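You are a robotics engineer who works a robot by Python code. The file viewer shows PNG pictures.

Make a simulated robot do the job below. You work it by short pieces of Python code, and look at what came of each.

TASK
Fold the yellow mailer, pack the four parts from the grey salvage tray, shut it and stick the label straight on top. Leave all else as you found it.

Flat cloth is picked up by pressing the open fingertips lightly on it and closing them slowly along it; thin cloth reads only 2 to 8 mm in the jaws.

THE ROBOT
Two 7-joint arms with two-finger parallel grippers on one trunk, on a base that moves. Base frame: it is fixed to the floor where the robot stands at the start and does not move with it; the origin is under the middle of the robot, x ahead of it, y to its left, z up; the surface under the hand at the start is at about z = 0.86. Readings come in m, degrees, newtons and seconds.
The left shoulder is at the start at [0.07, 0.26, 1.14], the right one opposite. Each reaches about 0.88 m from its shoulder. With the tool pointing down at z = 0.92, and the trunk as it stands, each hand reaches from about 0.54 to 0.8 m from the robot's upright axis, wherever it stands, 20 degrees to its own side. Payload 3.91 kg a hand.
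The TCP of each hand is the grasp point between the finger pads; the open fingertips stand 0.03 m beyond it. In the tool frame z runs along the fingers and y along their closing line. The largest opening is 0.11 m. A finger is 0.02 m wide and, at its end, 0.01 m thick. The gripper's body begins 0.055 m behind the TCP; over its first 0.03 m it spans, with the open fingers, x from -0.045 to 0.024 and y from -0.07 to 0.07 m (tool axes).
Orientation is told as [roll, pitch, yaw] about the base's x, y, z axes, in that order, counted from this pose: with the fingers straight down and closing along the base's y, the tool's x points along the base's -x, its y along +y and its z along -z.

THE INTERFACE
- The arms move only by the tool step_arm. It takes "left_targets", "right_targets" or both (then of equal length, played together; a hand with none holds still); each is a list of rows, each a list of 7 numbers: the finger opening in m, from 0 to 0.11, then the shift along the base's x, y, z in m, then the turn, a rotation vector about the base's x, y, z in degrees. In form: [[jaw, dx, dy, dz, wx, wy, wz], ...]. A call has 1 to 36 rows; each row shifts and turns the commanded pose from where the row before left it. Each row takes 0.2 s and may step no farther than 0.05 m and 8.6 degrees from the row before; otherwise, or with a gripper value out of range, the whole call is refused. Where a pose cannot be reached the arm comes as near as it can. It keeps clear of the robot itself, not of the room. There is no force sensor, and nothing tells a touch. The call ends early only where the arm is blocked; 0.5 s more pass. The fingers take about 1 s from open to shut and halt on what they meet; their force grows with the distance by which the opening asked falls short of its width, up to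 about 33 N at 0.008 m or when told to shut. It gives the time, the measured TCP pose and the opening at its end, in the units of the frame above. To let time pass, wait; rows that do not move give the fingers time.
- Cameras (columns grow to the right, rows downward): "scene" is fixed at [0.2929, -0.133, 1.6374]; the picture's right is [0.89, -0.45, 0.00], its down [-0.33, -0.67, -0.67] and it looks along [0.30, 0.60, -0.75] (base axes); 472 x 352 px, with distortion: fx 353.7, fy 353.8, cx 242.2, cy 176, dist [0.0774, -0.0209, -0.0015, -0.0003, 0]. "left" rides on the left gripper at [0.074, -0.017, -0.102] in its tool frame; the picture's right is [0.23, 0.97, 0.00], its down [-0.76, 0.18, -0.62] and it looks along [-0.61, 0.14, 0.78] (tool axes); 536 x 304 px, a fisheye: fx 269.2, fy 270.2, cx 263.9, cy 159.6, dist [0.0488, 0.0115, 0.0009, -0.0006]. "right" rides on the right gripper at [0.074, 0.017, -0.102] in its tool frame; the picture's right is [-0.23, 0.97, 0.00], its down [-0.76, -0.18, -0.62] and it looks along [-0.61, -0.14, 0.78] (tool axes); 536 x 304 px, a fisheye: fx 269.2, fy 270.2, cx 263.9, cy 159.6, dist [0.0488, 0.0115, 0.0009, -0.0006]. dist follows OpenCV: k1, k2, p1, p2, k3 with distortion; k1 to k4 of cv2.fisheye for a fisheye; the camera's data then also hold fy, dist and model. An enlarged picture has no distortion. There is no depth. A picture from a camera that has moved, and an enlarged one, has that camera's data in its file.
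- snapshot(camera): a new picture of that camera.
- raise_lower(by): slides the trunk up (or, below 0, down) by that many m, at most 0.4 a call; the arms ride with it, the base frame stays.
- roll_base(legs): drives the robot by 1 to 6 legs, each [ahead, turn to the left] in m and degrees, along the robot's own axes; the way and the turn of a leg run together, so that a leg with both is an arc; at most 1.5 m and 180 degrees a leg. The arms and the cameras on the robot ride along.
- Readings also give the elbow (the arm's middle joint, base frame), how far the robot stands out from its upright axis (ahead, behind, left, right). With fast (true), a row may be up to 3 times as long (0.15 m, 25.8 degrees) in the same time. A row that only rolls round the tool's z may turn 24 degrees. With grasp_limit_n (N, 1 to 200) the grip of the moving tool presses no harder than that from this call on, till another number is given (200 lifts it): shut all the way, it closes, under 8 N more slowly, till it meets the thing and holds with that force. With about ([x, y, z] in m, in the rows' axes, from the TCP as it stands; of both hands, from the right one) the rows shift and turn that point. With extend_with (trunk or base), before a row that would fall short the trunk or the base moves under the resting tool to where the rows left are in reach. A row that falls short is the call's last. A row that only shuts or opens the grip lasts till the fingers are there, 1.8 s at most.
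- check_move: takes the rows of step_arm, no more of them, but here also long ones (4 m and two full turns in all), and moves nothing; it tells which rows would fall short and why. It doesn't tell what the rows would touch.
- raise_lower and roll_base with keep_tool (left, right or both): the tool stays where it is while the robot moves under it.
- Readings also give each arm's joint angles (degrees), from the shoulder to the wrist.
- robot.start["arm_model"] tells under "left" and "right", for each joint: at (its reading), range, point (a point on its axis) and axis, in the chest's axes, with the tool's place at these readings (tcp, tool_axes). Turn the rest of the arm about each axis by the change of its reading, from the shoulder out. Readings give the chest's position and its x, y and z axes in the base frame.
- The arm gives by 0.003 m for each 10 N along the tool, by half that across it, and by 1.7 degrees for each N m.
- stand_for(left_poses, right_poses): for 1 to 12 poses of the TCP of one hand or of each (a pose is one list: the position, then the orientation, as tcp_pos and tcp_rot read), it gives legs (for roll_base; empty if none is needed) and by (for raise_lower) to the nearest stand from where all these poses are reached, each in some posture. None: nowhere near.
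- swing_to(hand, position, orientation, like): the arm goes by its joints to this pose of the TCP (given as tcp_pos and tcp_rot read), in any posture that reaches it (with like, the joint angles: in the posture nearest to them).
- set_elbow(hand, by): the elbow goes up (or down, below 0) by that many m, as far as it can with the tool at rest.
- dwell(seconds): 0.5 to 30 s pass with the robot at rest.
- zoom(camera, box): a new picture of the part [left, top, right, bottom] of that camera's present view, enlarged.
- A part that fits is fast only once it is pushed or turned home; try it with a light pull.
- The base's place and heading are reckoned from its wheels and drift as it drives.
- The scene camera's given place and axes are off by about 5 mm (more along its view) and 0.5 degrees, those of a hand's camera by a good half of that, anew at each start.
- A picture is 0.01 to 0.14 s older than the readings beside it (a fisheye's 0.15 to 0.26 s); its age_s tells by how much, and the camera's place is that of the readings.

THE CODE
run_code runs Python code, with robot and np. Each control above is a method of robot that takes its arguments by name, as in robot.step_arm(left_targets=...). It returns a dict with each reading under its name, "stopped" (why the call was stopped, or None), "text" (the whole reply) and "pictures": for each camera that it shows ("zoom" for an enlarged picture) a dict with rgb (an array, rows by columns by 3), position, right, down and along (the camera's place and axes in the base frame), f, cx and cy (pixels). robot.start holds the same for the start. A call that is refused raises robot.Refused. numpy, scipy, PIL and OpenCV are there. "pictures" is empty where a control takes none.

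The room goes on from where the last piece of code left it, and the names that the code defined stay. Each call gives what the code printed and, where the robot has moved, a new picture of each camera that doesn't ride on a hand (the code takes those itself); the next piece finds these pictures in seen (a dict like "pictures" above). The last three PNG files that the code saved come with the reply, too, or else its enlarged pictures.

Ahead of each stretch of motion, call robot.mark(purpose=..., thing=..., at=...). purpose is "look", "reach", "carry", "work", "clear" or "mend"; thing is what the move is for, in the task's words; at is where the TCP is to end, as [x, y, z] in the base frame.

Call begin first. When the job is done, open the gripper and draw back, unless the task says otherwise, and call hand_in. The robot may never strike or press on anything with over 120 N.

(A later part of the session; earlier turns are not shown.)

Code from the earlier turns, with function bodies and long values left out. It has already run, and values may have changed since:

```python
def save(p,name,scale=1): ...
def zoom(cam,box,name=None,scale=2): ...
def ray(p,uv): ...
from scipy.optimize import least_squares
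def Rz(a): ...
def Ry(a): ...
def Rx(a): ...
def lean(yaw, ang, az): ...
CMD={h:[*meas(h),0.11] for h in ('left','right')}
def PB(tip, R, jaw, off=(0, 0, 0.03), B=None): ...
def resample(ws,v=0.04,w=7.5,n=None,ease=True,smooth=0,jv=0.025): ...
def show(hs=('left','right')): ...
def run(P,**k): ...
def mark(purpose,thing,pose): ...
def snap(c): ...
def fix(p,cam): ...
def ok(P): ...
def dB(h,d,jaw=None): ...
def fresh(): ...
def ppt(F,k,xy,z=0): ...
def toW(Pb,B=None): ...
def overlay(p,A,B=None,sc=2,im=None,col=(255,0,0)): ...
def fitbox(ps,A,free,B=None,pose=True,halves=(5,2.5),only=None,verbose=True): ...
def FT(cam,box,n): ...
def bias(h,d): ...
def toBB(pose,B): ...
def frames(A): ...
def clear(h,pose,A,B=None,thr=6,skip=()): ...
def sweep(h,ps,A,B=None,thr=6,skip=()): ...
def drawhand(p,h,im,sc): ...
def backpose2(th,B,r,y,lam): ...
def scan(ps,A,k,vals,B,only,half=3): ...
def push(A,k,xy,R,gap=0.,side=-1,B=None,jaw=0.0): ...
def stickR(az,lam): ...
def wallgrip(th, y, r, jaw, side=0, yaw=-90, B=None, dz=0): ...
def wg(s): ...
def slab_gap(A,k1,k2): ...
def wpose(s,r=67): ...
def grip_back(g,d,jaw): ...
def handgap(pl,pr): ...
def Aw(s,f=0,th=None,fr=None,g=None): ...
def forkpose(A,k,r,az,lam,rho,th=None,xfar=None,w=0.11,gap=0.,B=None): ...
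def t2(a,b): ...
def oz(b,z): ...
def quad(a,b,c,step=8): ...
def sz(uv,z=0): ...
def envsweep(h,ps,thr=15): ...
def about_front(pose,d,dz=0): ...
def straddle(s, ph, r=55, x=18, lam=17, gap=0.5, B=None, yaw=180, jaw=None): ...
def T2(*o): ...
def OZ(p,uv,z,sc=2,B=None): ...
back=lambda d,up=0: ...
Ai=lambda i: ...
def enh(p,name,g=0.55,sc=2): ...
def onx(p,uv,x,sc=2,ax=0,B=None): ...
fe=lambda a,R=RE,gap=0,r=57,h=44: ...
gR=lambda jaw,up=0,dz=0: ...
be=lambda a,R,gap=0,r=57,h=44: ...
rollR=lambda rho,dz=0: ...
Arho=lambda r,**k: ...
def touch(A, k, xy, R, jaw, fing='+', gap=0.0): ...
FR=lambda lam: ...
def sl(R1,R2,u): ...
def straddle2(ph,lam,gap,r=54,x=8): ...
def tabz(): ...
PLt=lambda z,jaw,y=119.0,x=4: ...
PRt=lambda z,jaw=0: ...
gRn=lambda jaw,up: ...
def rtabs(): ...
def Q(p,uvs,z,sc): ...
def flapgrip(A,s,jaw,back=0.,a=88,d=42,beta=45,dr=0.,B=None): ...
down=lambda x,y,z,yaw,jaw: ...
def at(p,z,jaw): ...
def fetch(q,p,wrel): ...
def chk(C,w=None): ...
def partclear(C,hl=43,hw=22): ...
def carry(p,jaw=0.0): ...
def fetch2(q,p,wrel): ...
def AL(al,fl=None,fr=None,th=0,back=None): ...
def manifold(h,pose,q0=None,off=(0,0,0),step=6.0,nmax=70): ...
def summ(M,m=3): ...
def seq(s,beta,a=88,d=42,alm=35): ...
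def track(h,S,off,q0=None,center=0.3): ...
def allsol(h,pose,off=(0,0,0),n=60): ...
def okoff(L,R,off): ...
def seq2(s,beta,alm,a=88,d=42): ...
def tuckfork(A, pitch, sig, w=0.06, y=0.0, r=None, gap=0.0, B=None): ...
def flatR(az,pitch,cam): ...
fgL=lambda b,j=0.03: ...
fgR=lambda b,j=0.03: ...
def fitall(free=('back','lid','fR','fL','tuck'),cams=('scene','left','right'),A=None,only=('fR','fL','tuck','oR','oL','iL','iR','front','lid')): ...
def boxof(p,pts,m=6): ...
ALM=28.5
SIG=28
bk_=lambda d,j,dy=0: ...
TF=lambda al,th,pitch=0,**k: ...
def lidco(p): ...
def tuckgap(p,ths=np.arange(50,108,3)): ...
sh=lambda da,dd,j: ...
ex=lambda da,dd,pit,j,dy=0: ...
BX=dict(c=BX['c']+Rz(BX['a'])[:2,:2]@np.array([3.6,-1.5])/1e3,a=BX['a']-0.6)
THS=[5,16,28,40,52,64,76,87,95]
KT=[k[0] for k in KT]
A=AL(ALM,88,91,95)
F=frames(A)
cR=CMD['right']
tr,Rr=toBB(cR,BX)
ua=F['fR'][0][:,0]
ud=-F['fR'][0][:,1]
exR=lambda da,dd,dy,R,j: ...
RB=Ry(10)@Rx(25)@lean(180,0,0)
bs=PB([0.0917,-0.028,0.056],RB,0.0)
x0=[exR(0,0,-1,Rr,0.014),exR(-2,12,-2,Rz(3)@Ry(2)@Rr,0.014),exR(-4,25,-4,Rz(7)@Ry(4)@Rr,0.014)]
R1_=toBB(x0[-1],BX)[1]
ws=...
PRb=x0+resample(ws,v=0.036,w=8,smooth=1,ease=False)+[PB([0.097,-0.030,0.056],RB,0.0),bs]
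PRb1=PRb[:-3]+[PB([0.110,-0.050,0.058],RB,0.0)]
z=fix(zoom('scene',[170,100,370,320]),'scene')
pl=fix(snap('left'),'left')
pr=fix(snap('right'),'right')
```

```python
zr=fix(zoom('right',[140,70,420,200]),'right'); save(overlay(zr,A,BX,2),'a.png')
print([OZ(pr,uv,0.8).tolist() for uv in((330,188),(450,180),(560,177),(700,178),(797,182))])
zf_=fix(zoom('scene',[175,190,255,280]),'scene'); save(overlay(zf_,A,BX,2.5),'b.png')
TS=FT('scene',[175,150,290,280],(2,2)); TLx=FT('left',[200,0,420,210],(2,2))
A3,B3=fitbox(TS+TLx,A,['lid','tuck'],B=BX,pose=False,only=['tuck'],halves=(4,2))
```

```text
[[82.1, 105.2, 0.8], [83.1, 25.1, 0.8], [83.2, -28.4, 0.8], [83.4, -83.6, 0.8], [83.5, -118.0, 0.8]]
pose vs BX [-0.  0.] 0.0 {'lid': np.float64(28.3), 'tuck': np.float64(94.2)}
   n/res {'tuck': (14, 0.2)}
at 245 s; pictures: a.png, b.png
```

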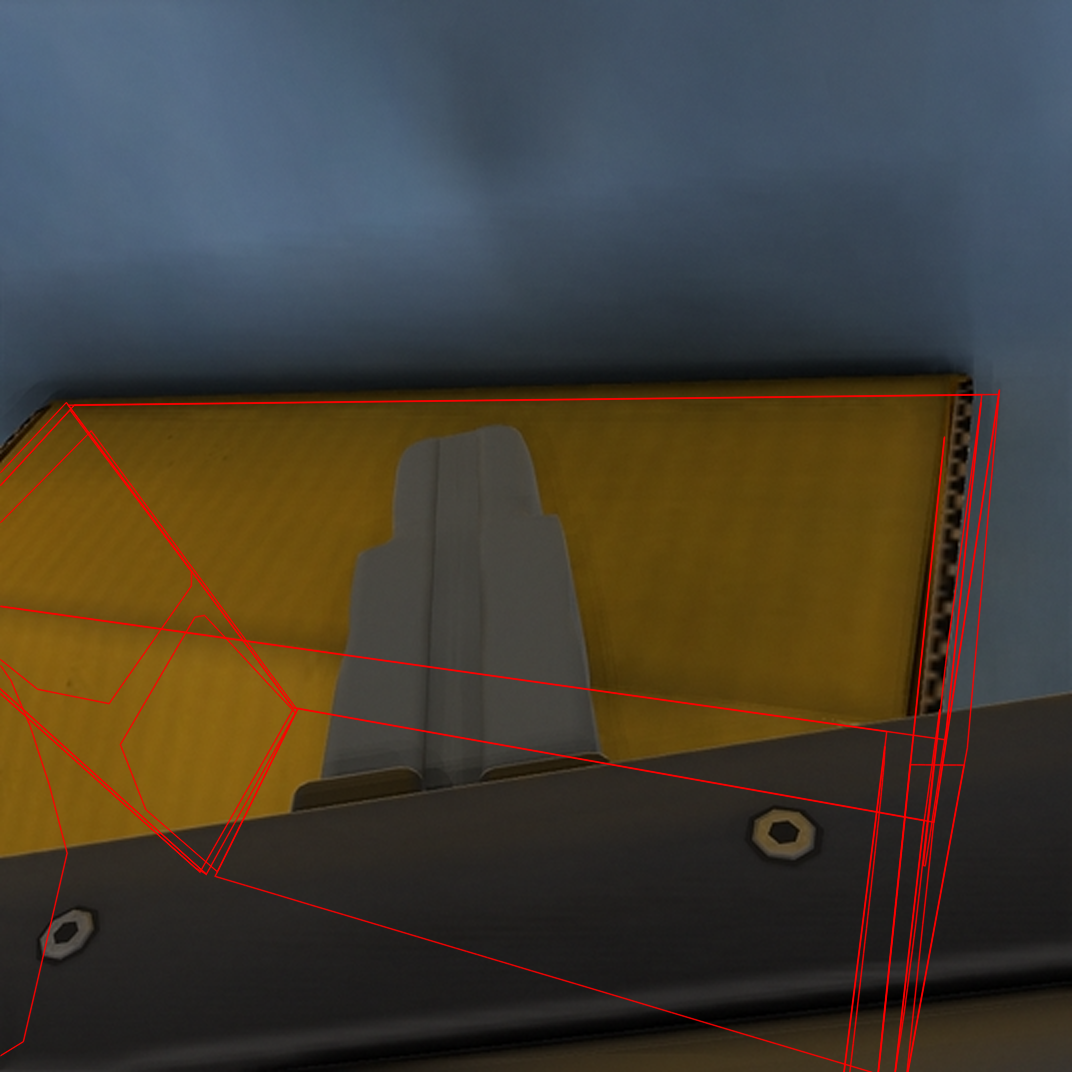

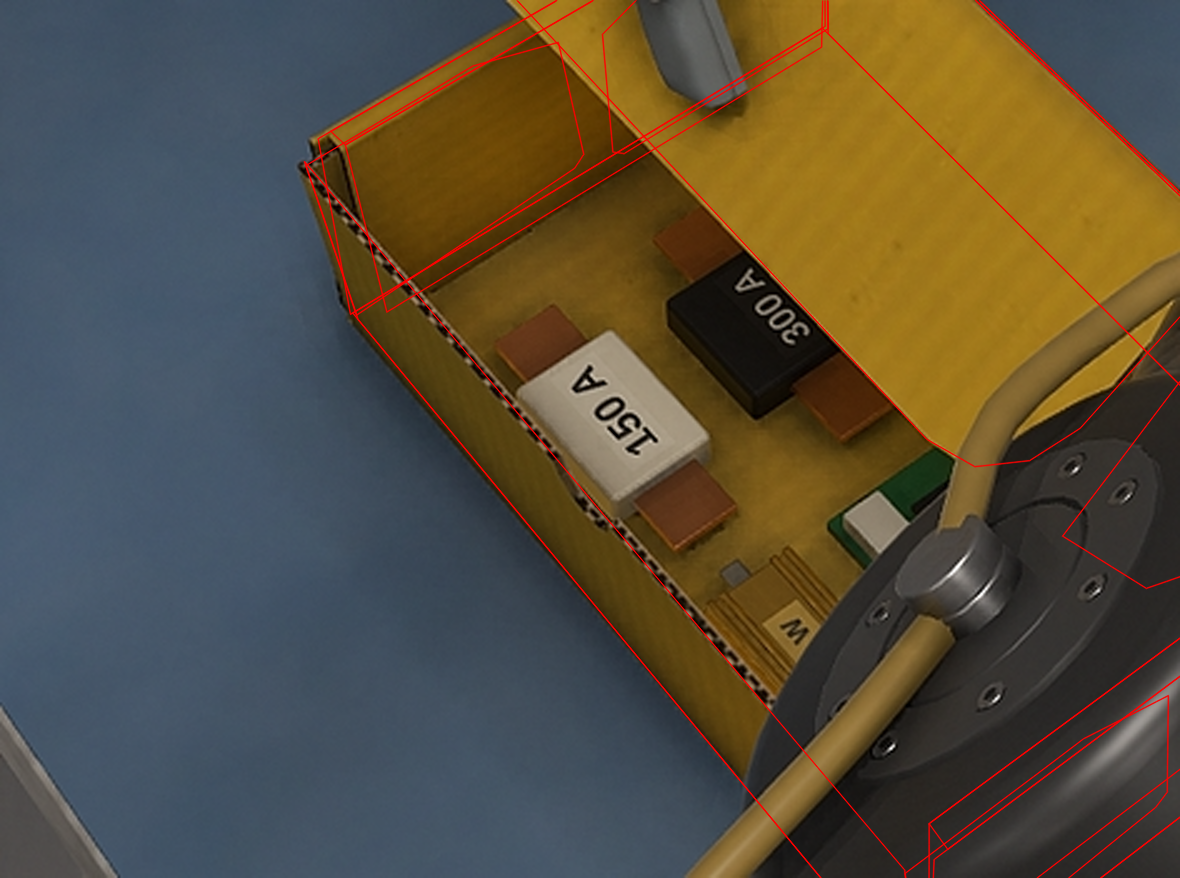

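```python
BX=dict(c=BX['c']+Rz(BX['a'])[:2,:2]@np.array([1.2,1.8])/1e3,a=BX['a']+0.35); BOX=BX
bias('left',(0,3,0.5)); bias('right',(-3,1.8,0.5))
TF=lambda al,th,pitch=0,y=0,**k:tuckfork(AL(al,89,89,th),pitch,SIG,y=y,**k)
ALS=[29.5,32,37,43,49,54,56.5]; THs=[97.5,100.5,102.5,103,103,103,103]
KC=[TF(al,th,max(0,al+th/2-90),y=1.5) for al,th in zip(ALS,THs)]; print([k[1] for k in KC]); KC=[k[0] for k in KC]
bs=PB([0.0925,-0.030,0.057],RB,0.0)
PRc=[PB([0.098,-0.038,0.0575],RB,0.0),bs]+[bs]*6; KC=[list(CMD['left'])]+KC
print([handgap(a,b)[0] for a,b in zip(KC,PRc)])
if ok({'left':KC,'right':PRc}):
    mark('work','lid of the yellow mailer',KC[-1]); r=run({'left':KC,'right':PRc})
fresh(); show(); A=AL(56.5,89,89,101)
TS=FT('scene',[175,150,290,280],(2,2)); TLx=FT('left',[200,0,420,210],(2,2))
A3,B3=fitbox(TS+TLx,A,['lid','tuck'],B=BX,pose=False,only=['tuck'],halves=(4,2))
print((ppt(frames(A3),'tuck',[(382.4,0)])*1e3).round(1))
zf_=fix(zoom('scene',[175,170,275,280]),'scene'); save(overlay(zf_,A3,BX,2.5),'b.png')
pl=fix(snap('left'),'left'); pr=fix(snap('right'),'right')
save(overlay(pl,A3,BX,2),'left.png'); save(overlay(pr,A3,BX,2),'right.png')
```

```text
[{'r': 52, 'p': 36, 'rear': 0.0}, {'r': 51, 'p': 41, 'rear': -0.0}, {'r': 48, 'p': 46, 'rear': 0.0}, {'r': 48, 'p': 48, 'rear': 0.0}, {'r': 48, 'p': 48, 'rear': 0.0}, {'r': 48, 'p': 48, 'rear': 0.0}, {'r': 48, 'p': 48, 'rear': 0.0}]
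[68, 59, 57, 56, 61, 67, 73, 76]
l tipB [-39.9   0.3 131.8] zB [ 0.27 -0.48 -0.83] err [-1.6 -0.9  0.4] 0.6 jaw 0.0599 q [125, 24, -118, 114, -36, 7, -91] el [-0.21  0.35  1.31]
r tipB [ 91.7 -30.1  56.6] zB [-0.16  0.42 -0.89] err [-0.7 -0.1 -0.4] 0.3 jaw 0.0 q [105, -6, -132, 38, -46, 65, -18] el [-0.13 -0.23  1.19]
l tipB [-40.6   0.2 133. ] zB [ 0.28 -0.48 -0.83] err [-2.4 -1.1  1.6] 0.6 jaw 0.0599 q [125, 24, -118, 114, -36, 7, -91] el [-0.21  0.35  1.31]
r tipB [ 90.5 -32.   56. ] zB [-0.16  0.42 -0.89] err [-1.9 -1.9 -0.9] 0.3 jaw 0.0 q [105, -6, -132, 38, -46, 65, -18] el [-0.13 -0.23  1.19]
pose vs BX [-0.  0.] -0.0 {'lid': np.float64(54.3), 'tuck': np.float64(97.2)}
   n/res {'tuck': (3, 0.0)}
[[-79.8   0.  102.4]]
at 247 s; pictures: scene, b.png, left.png, right.png
```

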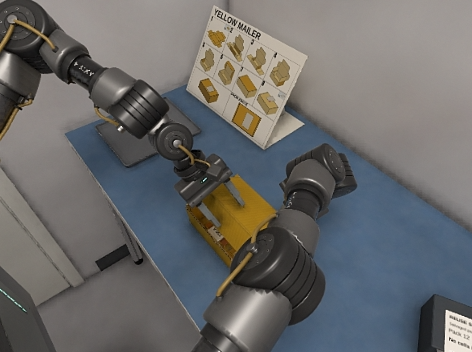

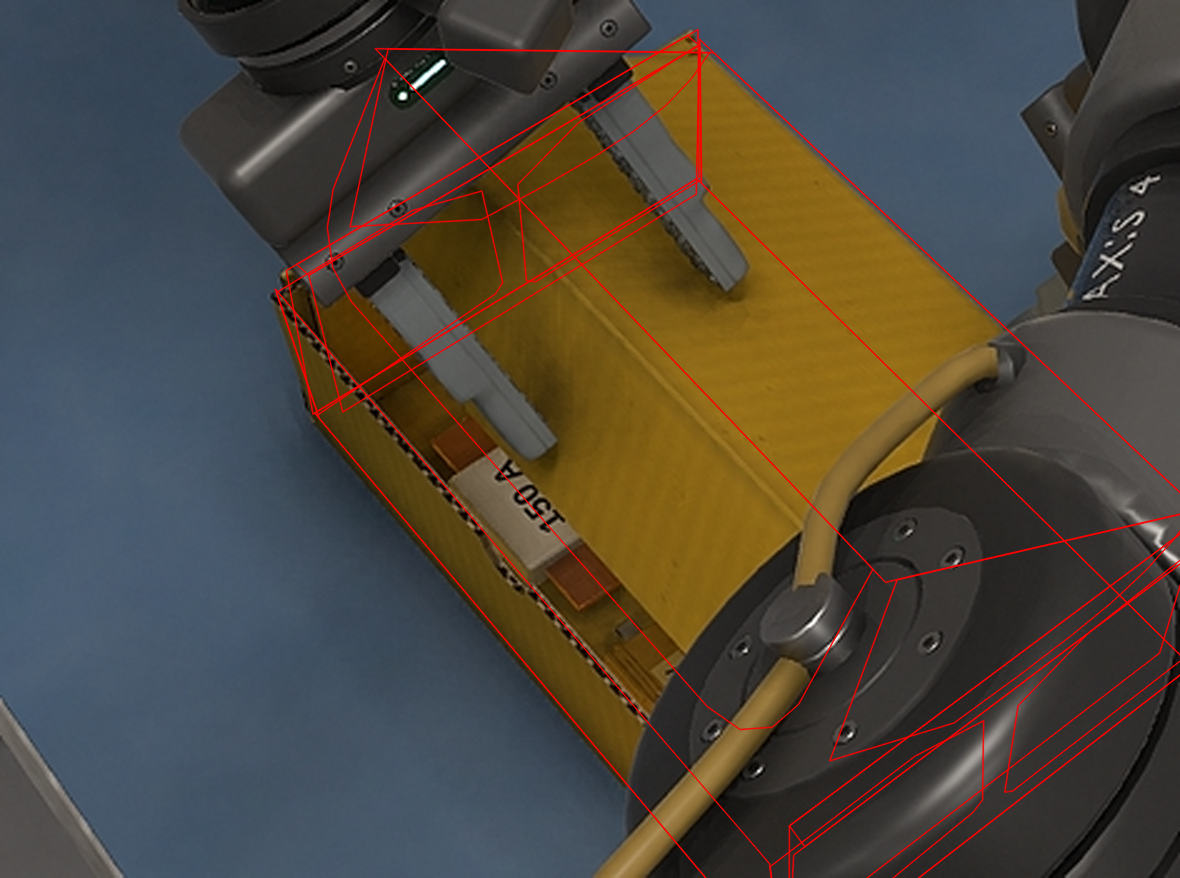

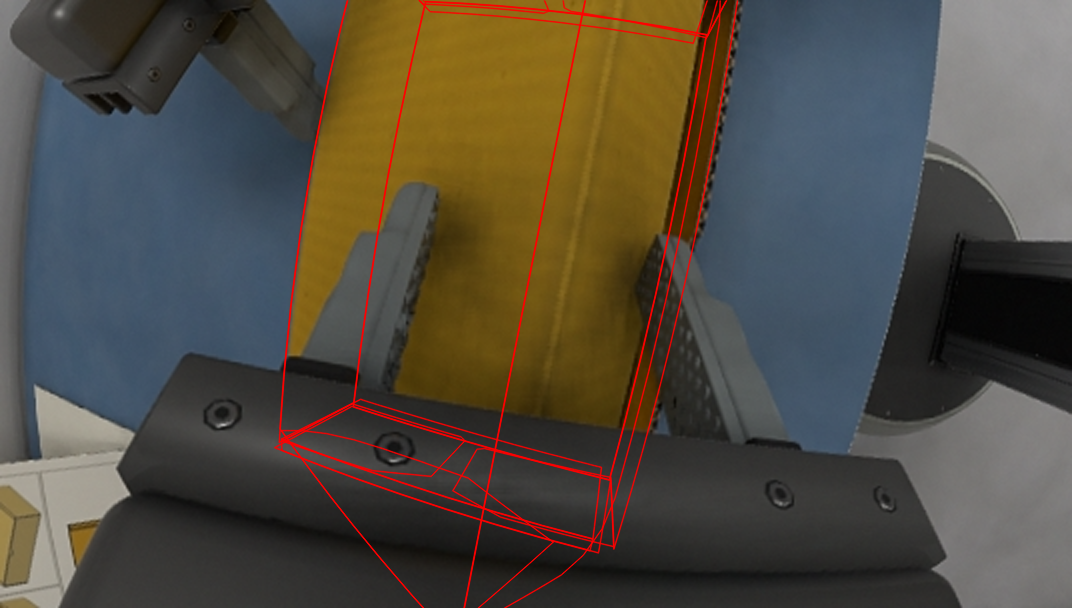

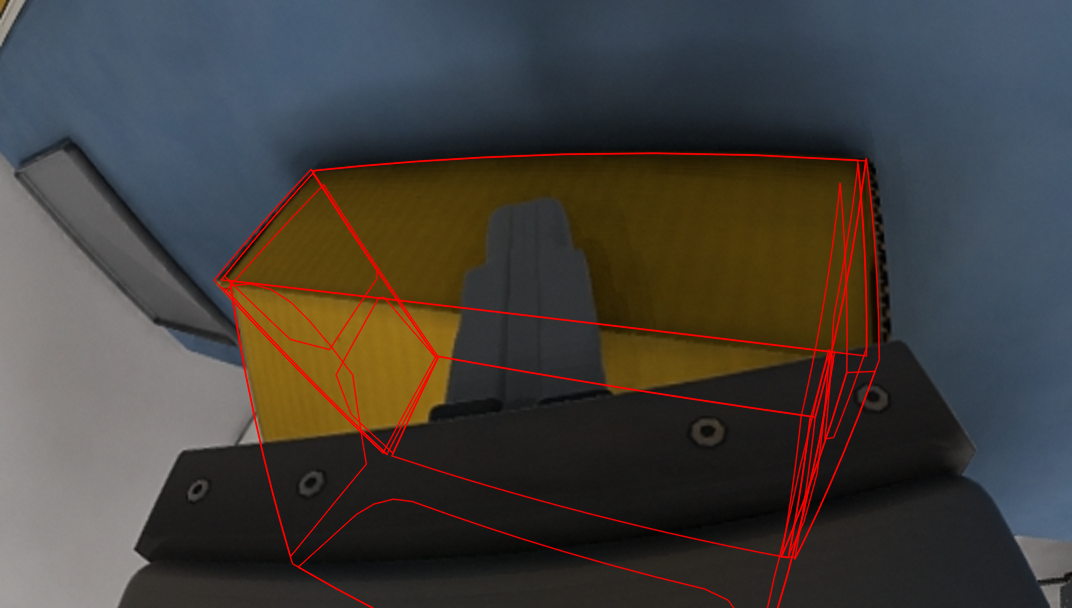

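```python
def fitlines(obs,A,free,B=None):
    B=B or BX
    def res(x):
        A2=dict(A); A2.update({k:A[k]+x[i] for i,k in enumerate(free)}); F=frames(A2); r=[]
        for p_,sc,k,xf,off,uv in obs:
            o,d=ray(p_,(np.array(uv)+0.5)/sc-0.5); P0=toW(ppt(F,k,(xf,0),off),B)[0]; n=np.cross(d,Rz(B['a'])[:,1]); r.append((P0-o)@n/np.linalg.norm(n)*1e3)
        return r
    o=least_squares(res,np.zeros(len(free))); A2=dict(A); A2.update({k:A[k]+o.x[i] for i,k in enumerate(free)}); print({k:round(float(A2[k]),1) for k in free},o.fun.round(1)); return A2
obs=[(zf_,2.5,'lid',310.3,-1,(620,338)),(zf_,2.5,'lid',310.3,-1,(780,503)),(zf_,2.5,'tuck',382.4,-1.1,(600,565)),(zf_,2.5,'tuck',382.4,-1.1,(680,648)),
 (pl,2,'lid',310.3,-1,(584,190)),(pl,2,'lid',310.3,-1,(606,70)),(pl,2,'tuck',382.4,-1.1,(675,170)),(pl,2,'tuck',382.4,-1.1,(696,50)),(pl,2,'front',-156.8,0,(719,130)),(zf_,2.5,'front',-156.8,0,(600,667))]
A3=fitlines(obs,A,['lid','tuck','front']); F=frames(A3); H=ppt(F,'lid',(156.3,0))[0]*1e3; Tp=ppt(F,'tuck',(382.4,0),-1.15)[0]*1e3; W_=ppt(F,'front',(-156.8,0),1.15)[0]*1e3
print(H.round(1),Tp.round(1),W_.round(1),'R',np.linalg.norm(Tp-H).round(1),'opening',np.linalg.norm(W_-H).round(1))
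save(overlay(pl,A3,BX,2),'left.png')
```

```text
{'lid': 57.6, 'tuck': 105.0, 'front': 84.5} [-0.7 -1.4 -1.  -2.3  2.5  2.1  1.6  1.2  0.6 -0.6]
[79.6  0.  77.4] [-72.8   0.   90. ] [-86.5   0.   77.4] R 152.9 opening 166.1
at 247 s; pictures: left.png
```

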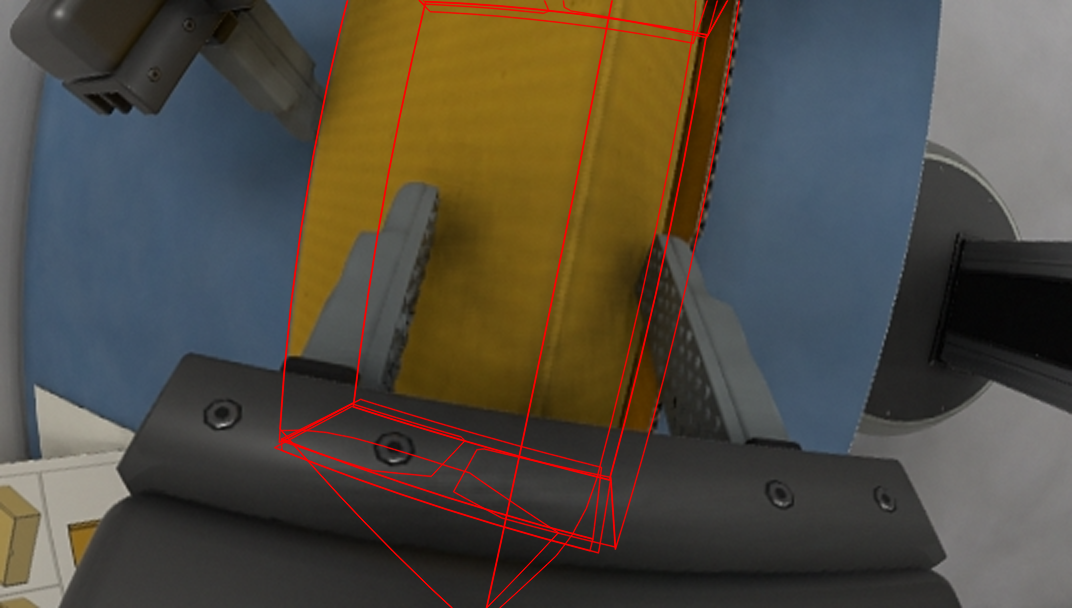

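```python
def lidpush(al,pitch,w,p=48,y=0,sig=SIG,dn=0.):
    A=AL(al,89,89,95); R=Ry(-pitch)@stickR(90,sig); F=frames(A); n=-F['lid'][0][:,2]; w2=w*500
    C=np.array([(x,yy,30) for x in(-8.5,8.5) for yy in(-w2-0.5,-w2-8.5)],float)@R.T; cen=C.mean(0); d=-((C-cen)@n).min()
    return PB((ppt(F,'lid',(309.8-p,y))[0]*1e3+n*(1.15+d-dn)-cen)/1e3,R,w,off=(0,0,0))
def thw(al):  # tuck angle when its edge rests on the front wall
    for th in np.arange(80,110,0.5):
        F=frames(AL(al,89,89,th)); q=ppt(F,'tuck',(382.4,0))[0]*1e3
        if q[0]>-80.3-(q[2]-1.15)*np.tan(np.radians(5.5))+2.3: return th
spec=[(68,20,0.066),(71,13,0.076),(76,7,0.088),(81,3,0.096),(86,0,0.096),(89.5,0,0.096),(91.3,0,0.096),(92.3,0,0.096),(92.3,0,0.096)]
KD=[TF(61,102,61+51-90,y=1.5)[0],TF(65,101,25,y=1.5)[0]]+[lidpush(a,pi,w,p=50) for a,pi,w in spec]
ADs=[AL(61,89,89,102),AL(65,89,89,101)]+[AL(min(a,90),89,89,thw(min(a,90))) for a,_,_ in spec]
for p_,A in zip(KD,ADs): print((toBB(p_,BX)[0]*1e3).round(1),A['tuck'],clear('left',p_,dict(A,front=84.5),thr=7),handgap(p_,CMD['right'])[0])
print(ok({'left':KD}))
```

```text
[-42.7   1.5 122.3] 102 {'tip-/lid': 1, 'tip+/tuck': 1} 82
[-45.9   1.5 114.3] 101 {'tip-/lid': 1, 'tip+/tuck': 0} 87
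[-49.1   0.  109.7] 95.0 {'tip-/lid': 0, 'tip+/tuck': 3} 87
[-57.5   0.  107.9] 95.0 {'tip-/lid': 0} 90
[-67.4   0.  102.7] 94.0 {'tip-/lid': 0} 93
[-74.1   0.   96.7] 92.5 {'tip-/lid': 1} 96
[-75.8   0.   90.1] 89.5 {'tip-/lid': 0} 97
[-76.4  -0.   83.5] 87.0 {'tip-/lid': 0} 96
[-76.5  -0.   80.3] 86.5 {'tip-/lid': -2} 96
[-76.5   0.   78.6] 86.5 {'tip-/lid': -3} 95
[-76.5   0.   78.6] 86.5 {'tip-/lid': -3} 95
True
at 247 s; pictures: scene
```

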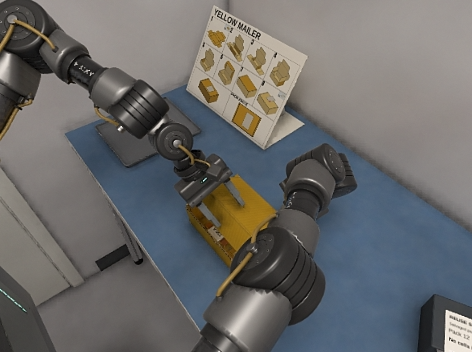

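```python
mark('work','lid of the yellow mailer',KD[-1])
r=run({'left':KD})
fresh(); show(); A=AL(90,89,89,87)
zf_=fix(zoom('scene',[175,170,290,280]),'scene'); save(zf_,'b.png',2.5)
pl=fix(snap('left'),'left'); pr=fix(snap('right'),'right')
save(overlay(pl,A,BX,2),'left.png'); save(overlay(pr,A,BX,2),'right.png')
```

```text
l tipB [-76.7   0.6  79.6] zB [ 0.01 -0.47 -0.88] err [-0.5  0.7  1. ] 0.6 jaw 0.0961 q [118, 23, -118, 110, -36, 19, -87] el [-0.19  0.34  1.28]
l tipB [-76.5   1.4  81. ] zB [ 0.01 -0.47 -0.88] err [-0.3  1.4  2.5] 0.7 jaw 0.0961 q [118, 23, -118, 110, -36, 19, -87] el [-0.19  0.34  1.28]
r tipB [ 90.9 -31.7  55.8] zB [-0.16  0.42 -0.89] err [-1.6 -1.6 -1.2] 0.3 jaw 0.0 q [105, -6, -132, 38, -46, 64, -19] el [-0.13 -0.23  1.19]
at 249 s; pictures: scene, b.png, left.png, right.png
```

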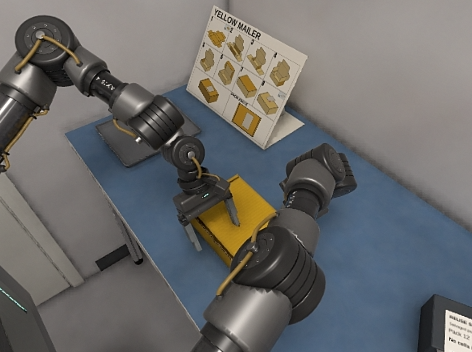

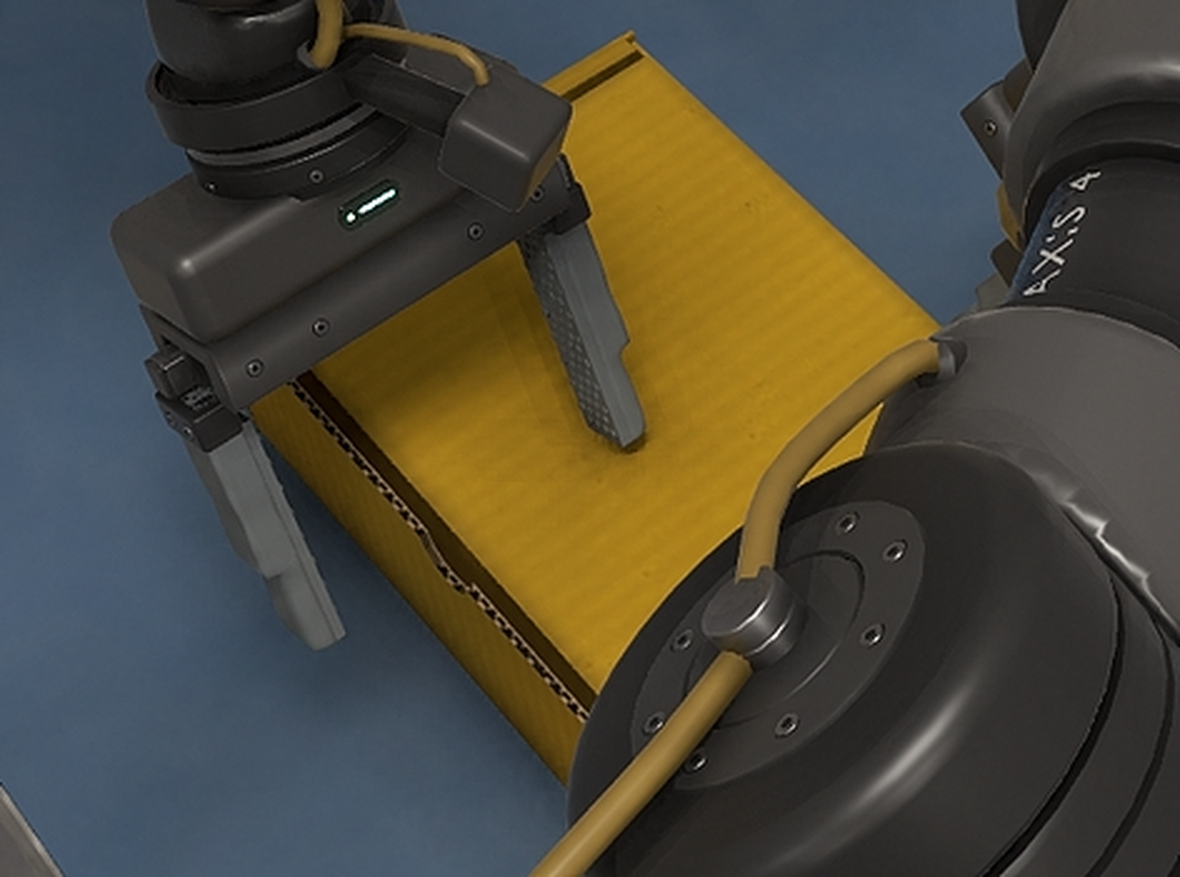

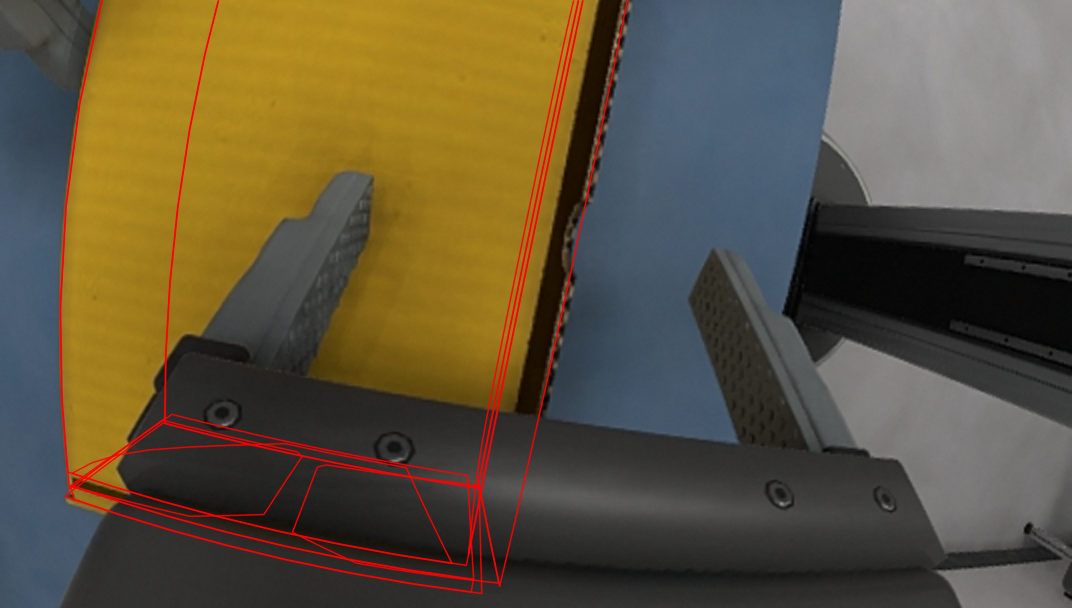

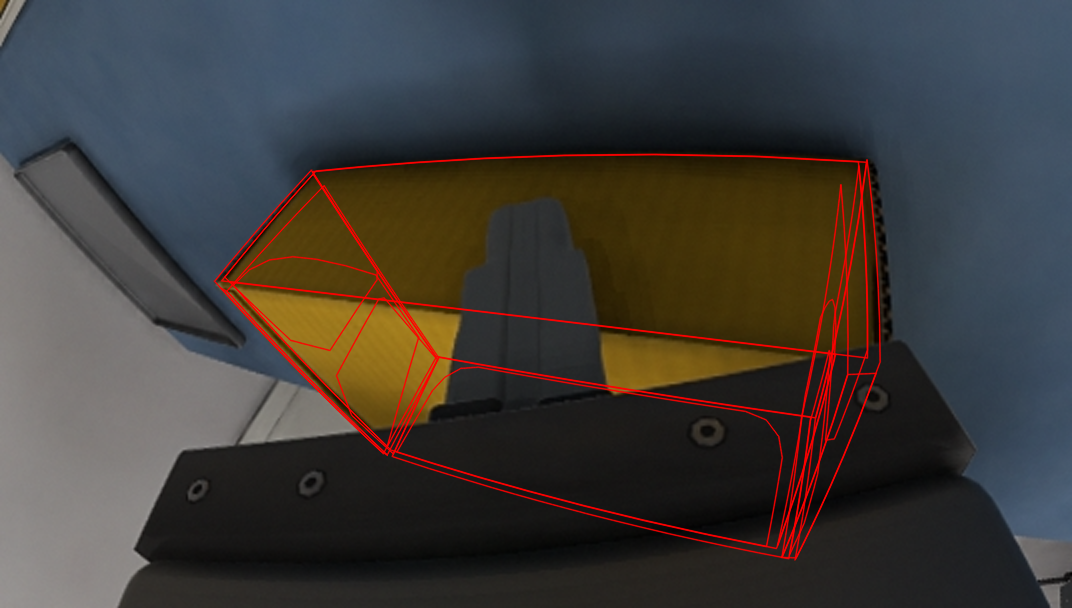

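```python
def lidh(zz):
    p_=fix(zoom('scene',[205,232,240,262]),'scene'); return p_
zA=lidh(0)
UP=[dB('left',(0,0,d)) for d in (2,6,14,24)]
mark('clear','lid of the yellow mailer',UP[-1]); r=run({'left':UP})
zB=lidh(0); save(np.hstack([zA['rgb'],zB['rgb']]),'a.png',1.4)
zf_=fix(zoom('scene',[175,170,290,280]),'scene'); save(zf_,'b.png',2.5)
pl=fix(snap('left'),'left'); save(overlay(pl,A,BX,2),'left.png')
```

```text
l tipB [-77.9  -0.4 102.8] zB [ 0.   -0.47 -0.88] err [-1.5 -0.4  0.2] 0.2 jaw 0.096 q [121, 23, -117, 110, -37, 22, -86] el [-0.19  0.34  1.29]
at 250 s; pictures: scene, a.png, b.png, left.png
```

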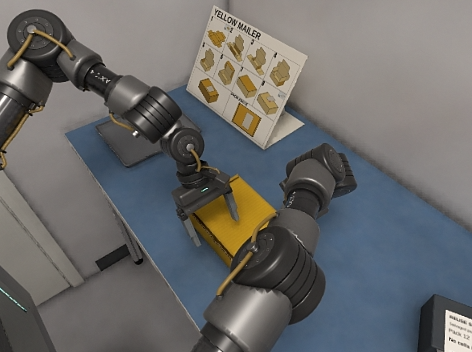

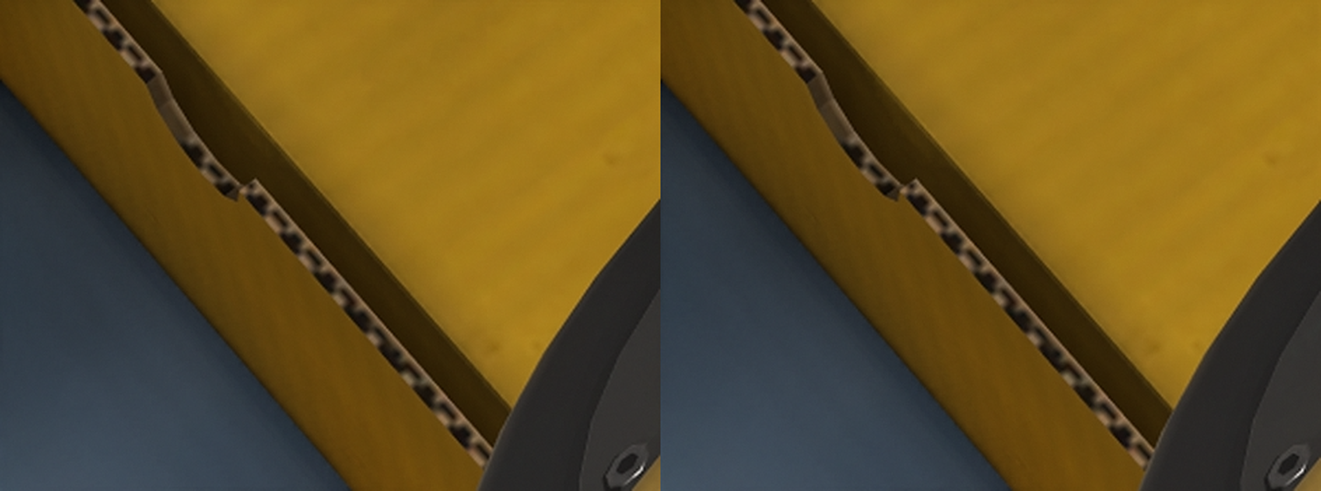

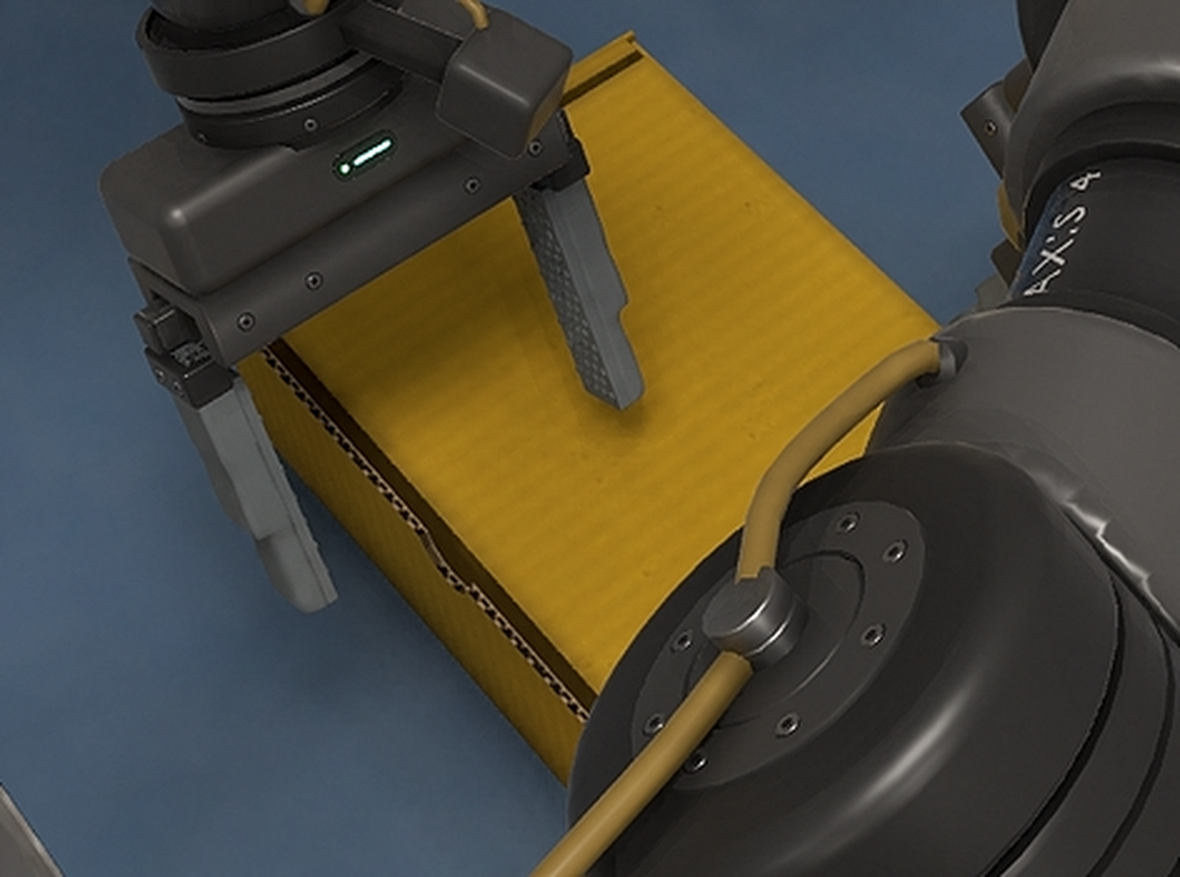

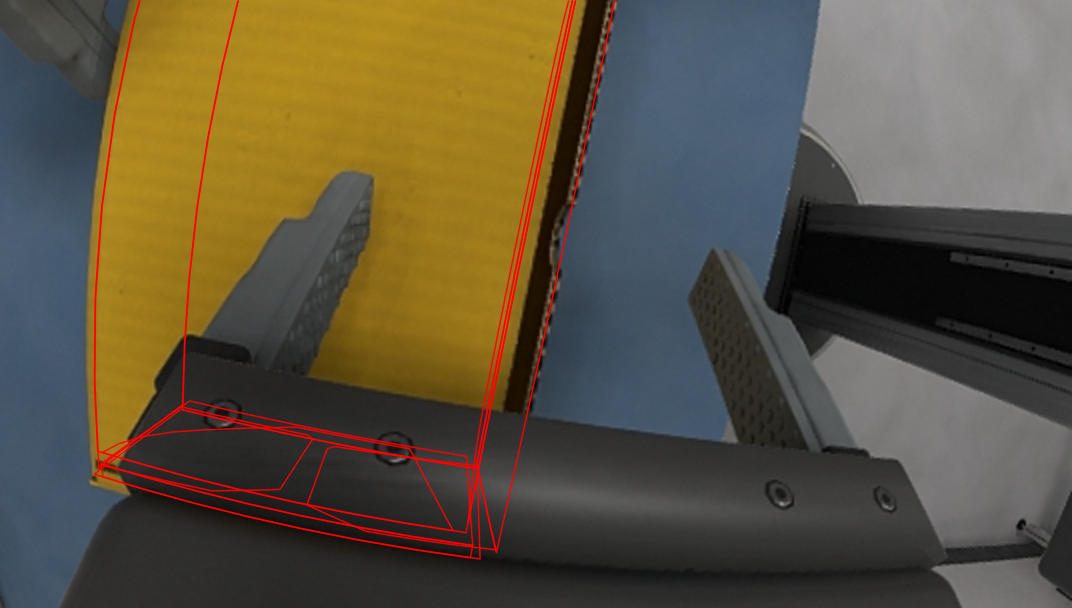

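```python
zc_=zoom('scene',[226,98,270,142]); save(zc_,'card.png',2.5)
zd_=fix(zoom('scene',[412,285,472,352]),'scene'); save(zd_,'z.png',2.5)
zl_=zoom('scene',[198,72,280,122]); save(zl_,'card2.png',3)
```

```text
at 250 s; pictures: card.png, z.png, card2.png
```

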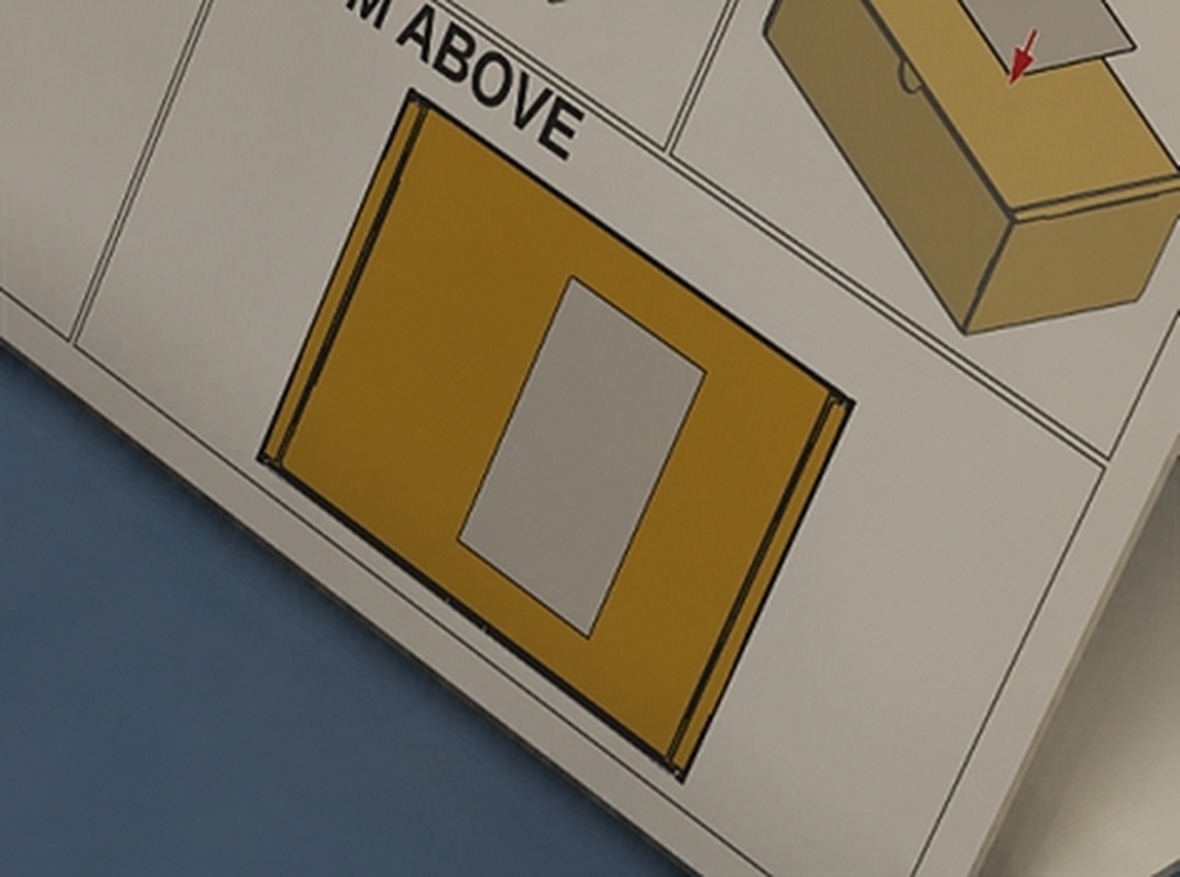

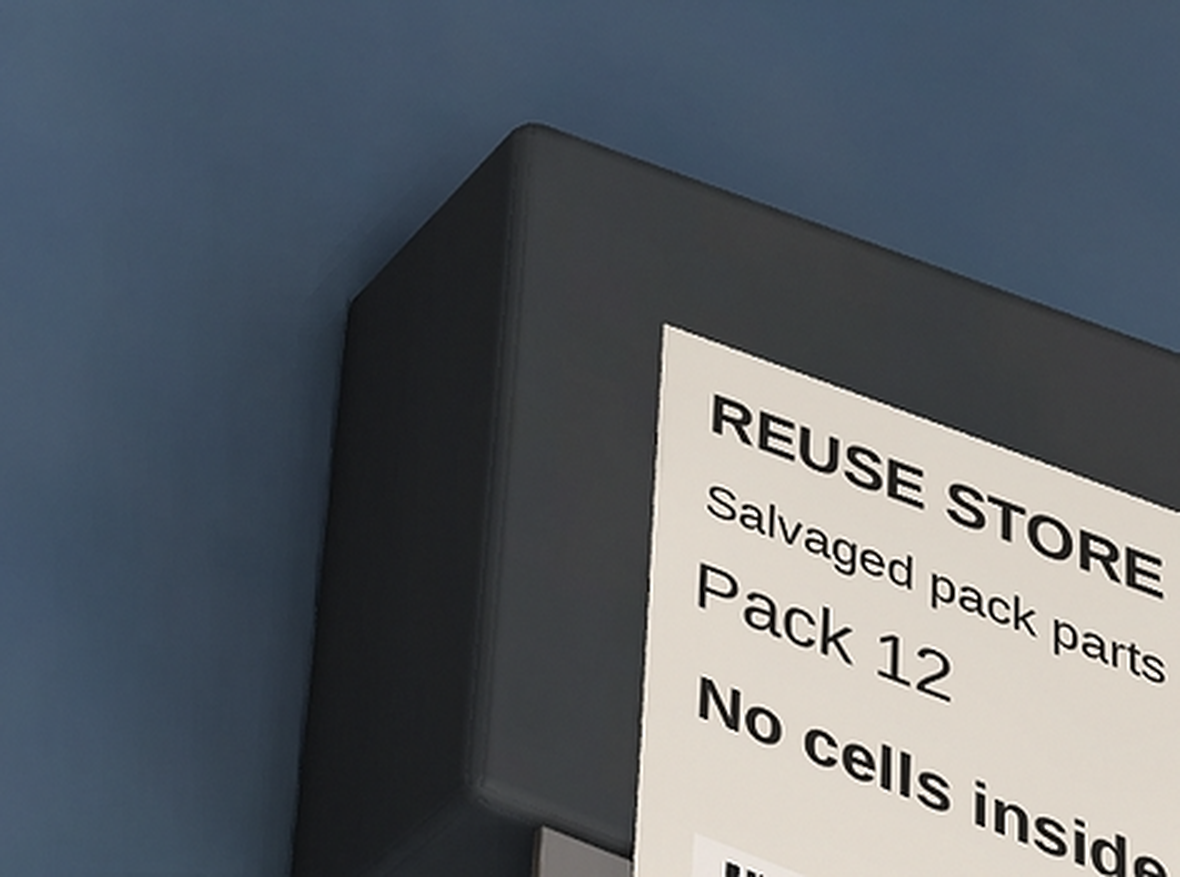

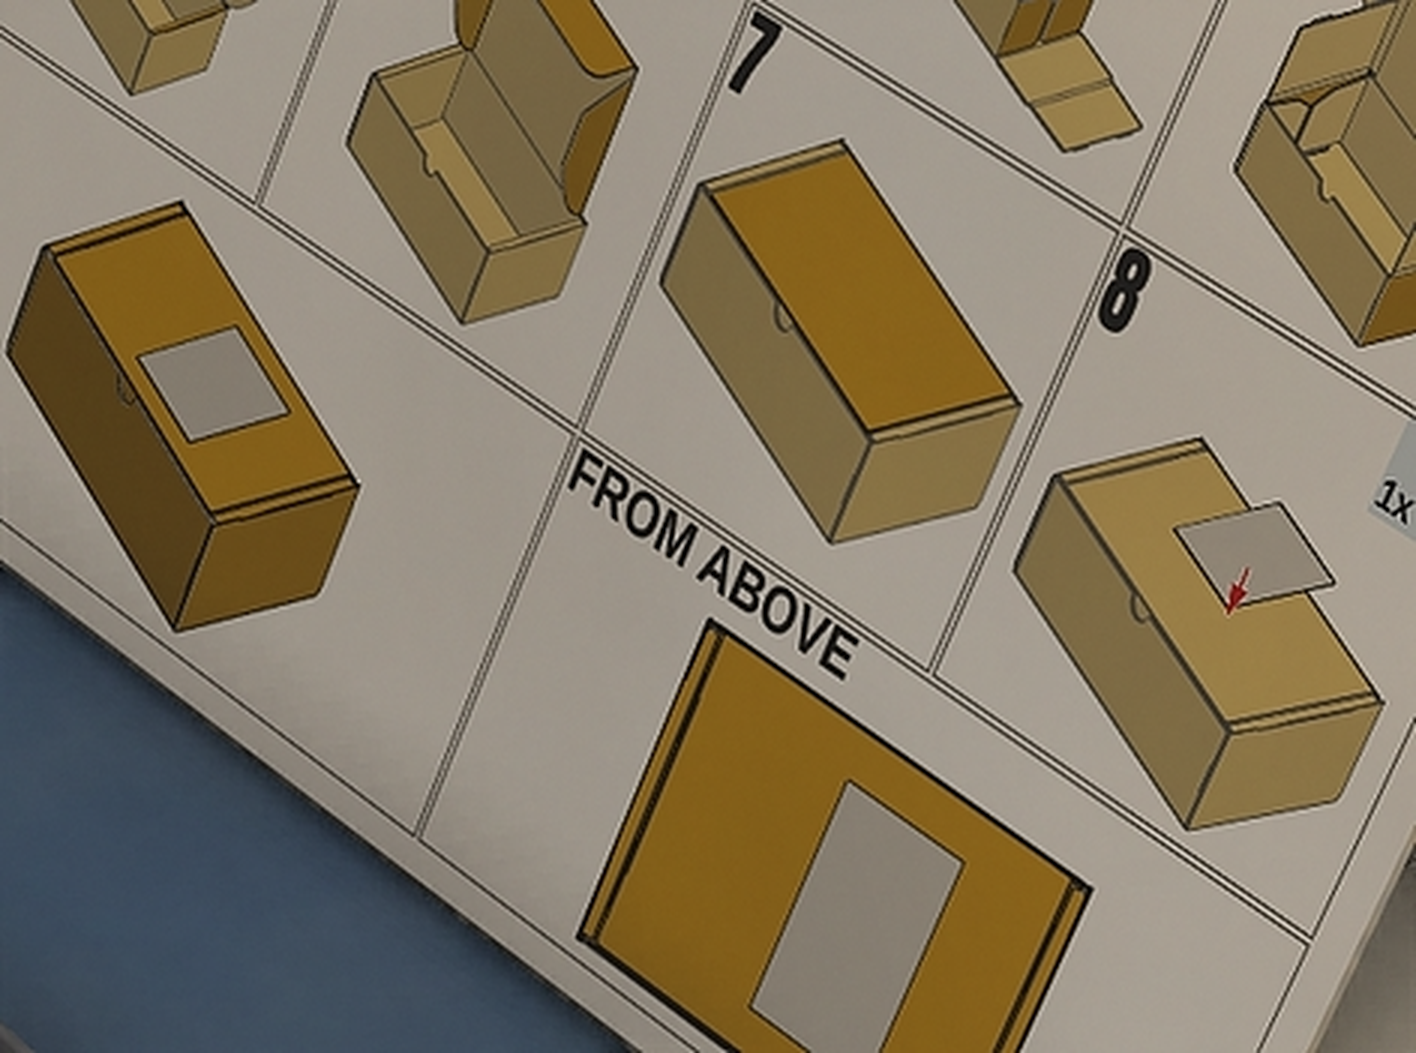

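```python
ps=snap('scene'); pl=snap('left'); pr=snap('right')
save(ps,'s.png',2.5); save(pl,'l.png',2); save(pr,'r.png',2)
show()
```

```text
l tipB [-77.9  -0.4 102.8] zB [ 0.   -0.47 -0.88] err [-1.5 -0.4  0.2] 0.2 jaw 0.096 q [121, 23, -117, 110, -37, 22, -86] el [-0.19  0.34  1.29]
r tipB [ 92.  -30.   56.3] zB [-0.16  0.42 -0.89] err [-0.4  0.1 -0.7] 0.4 jaw 0.0 q [105, -6, -132, 38, -46, 64, -19] el [-0.13 -0.23  1.19]
at 250 s; pictures: s.png, l.png, r.png
```

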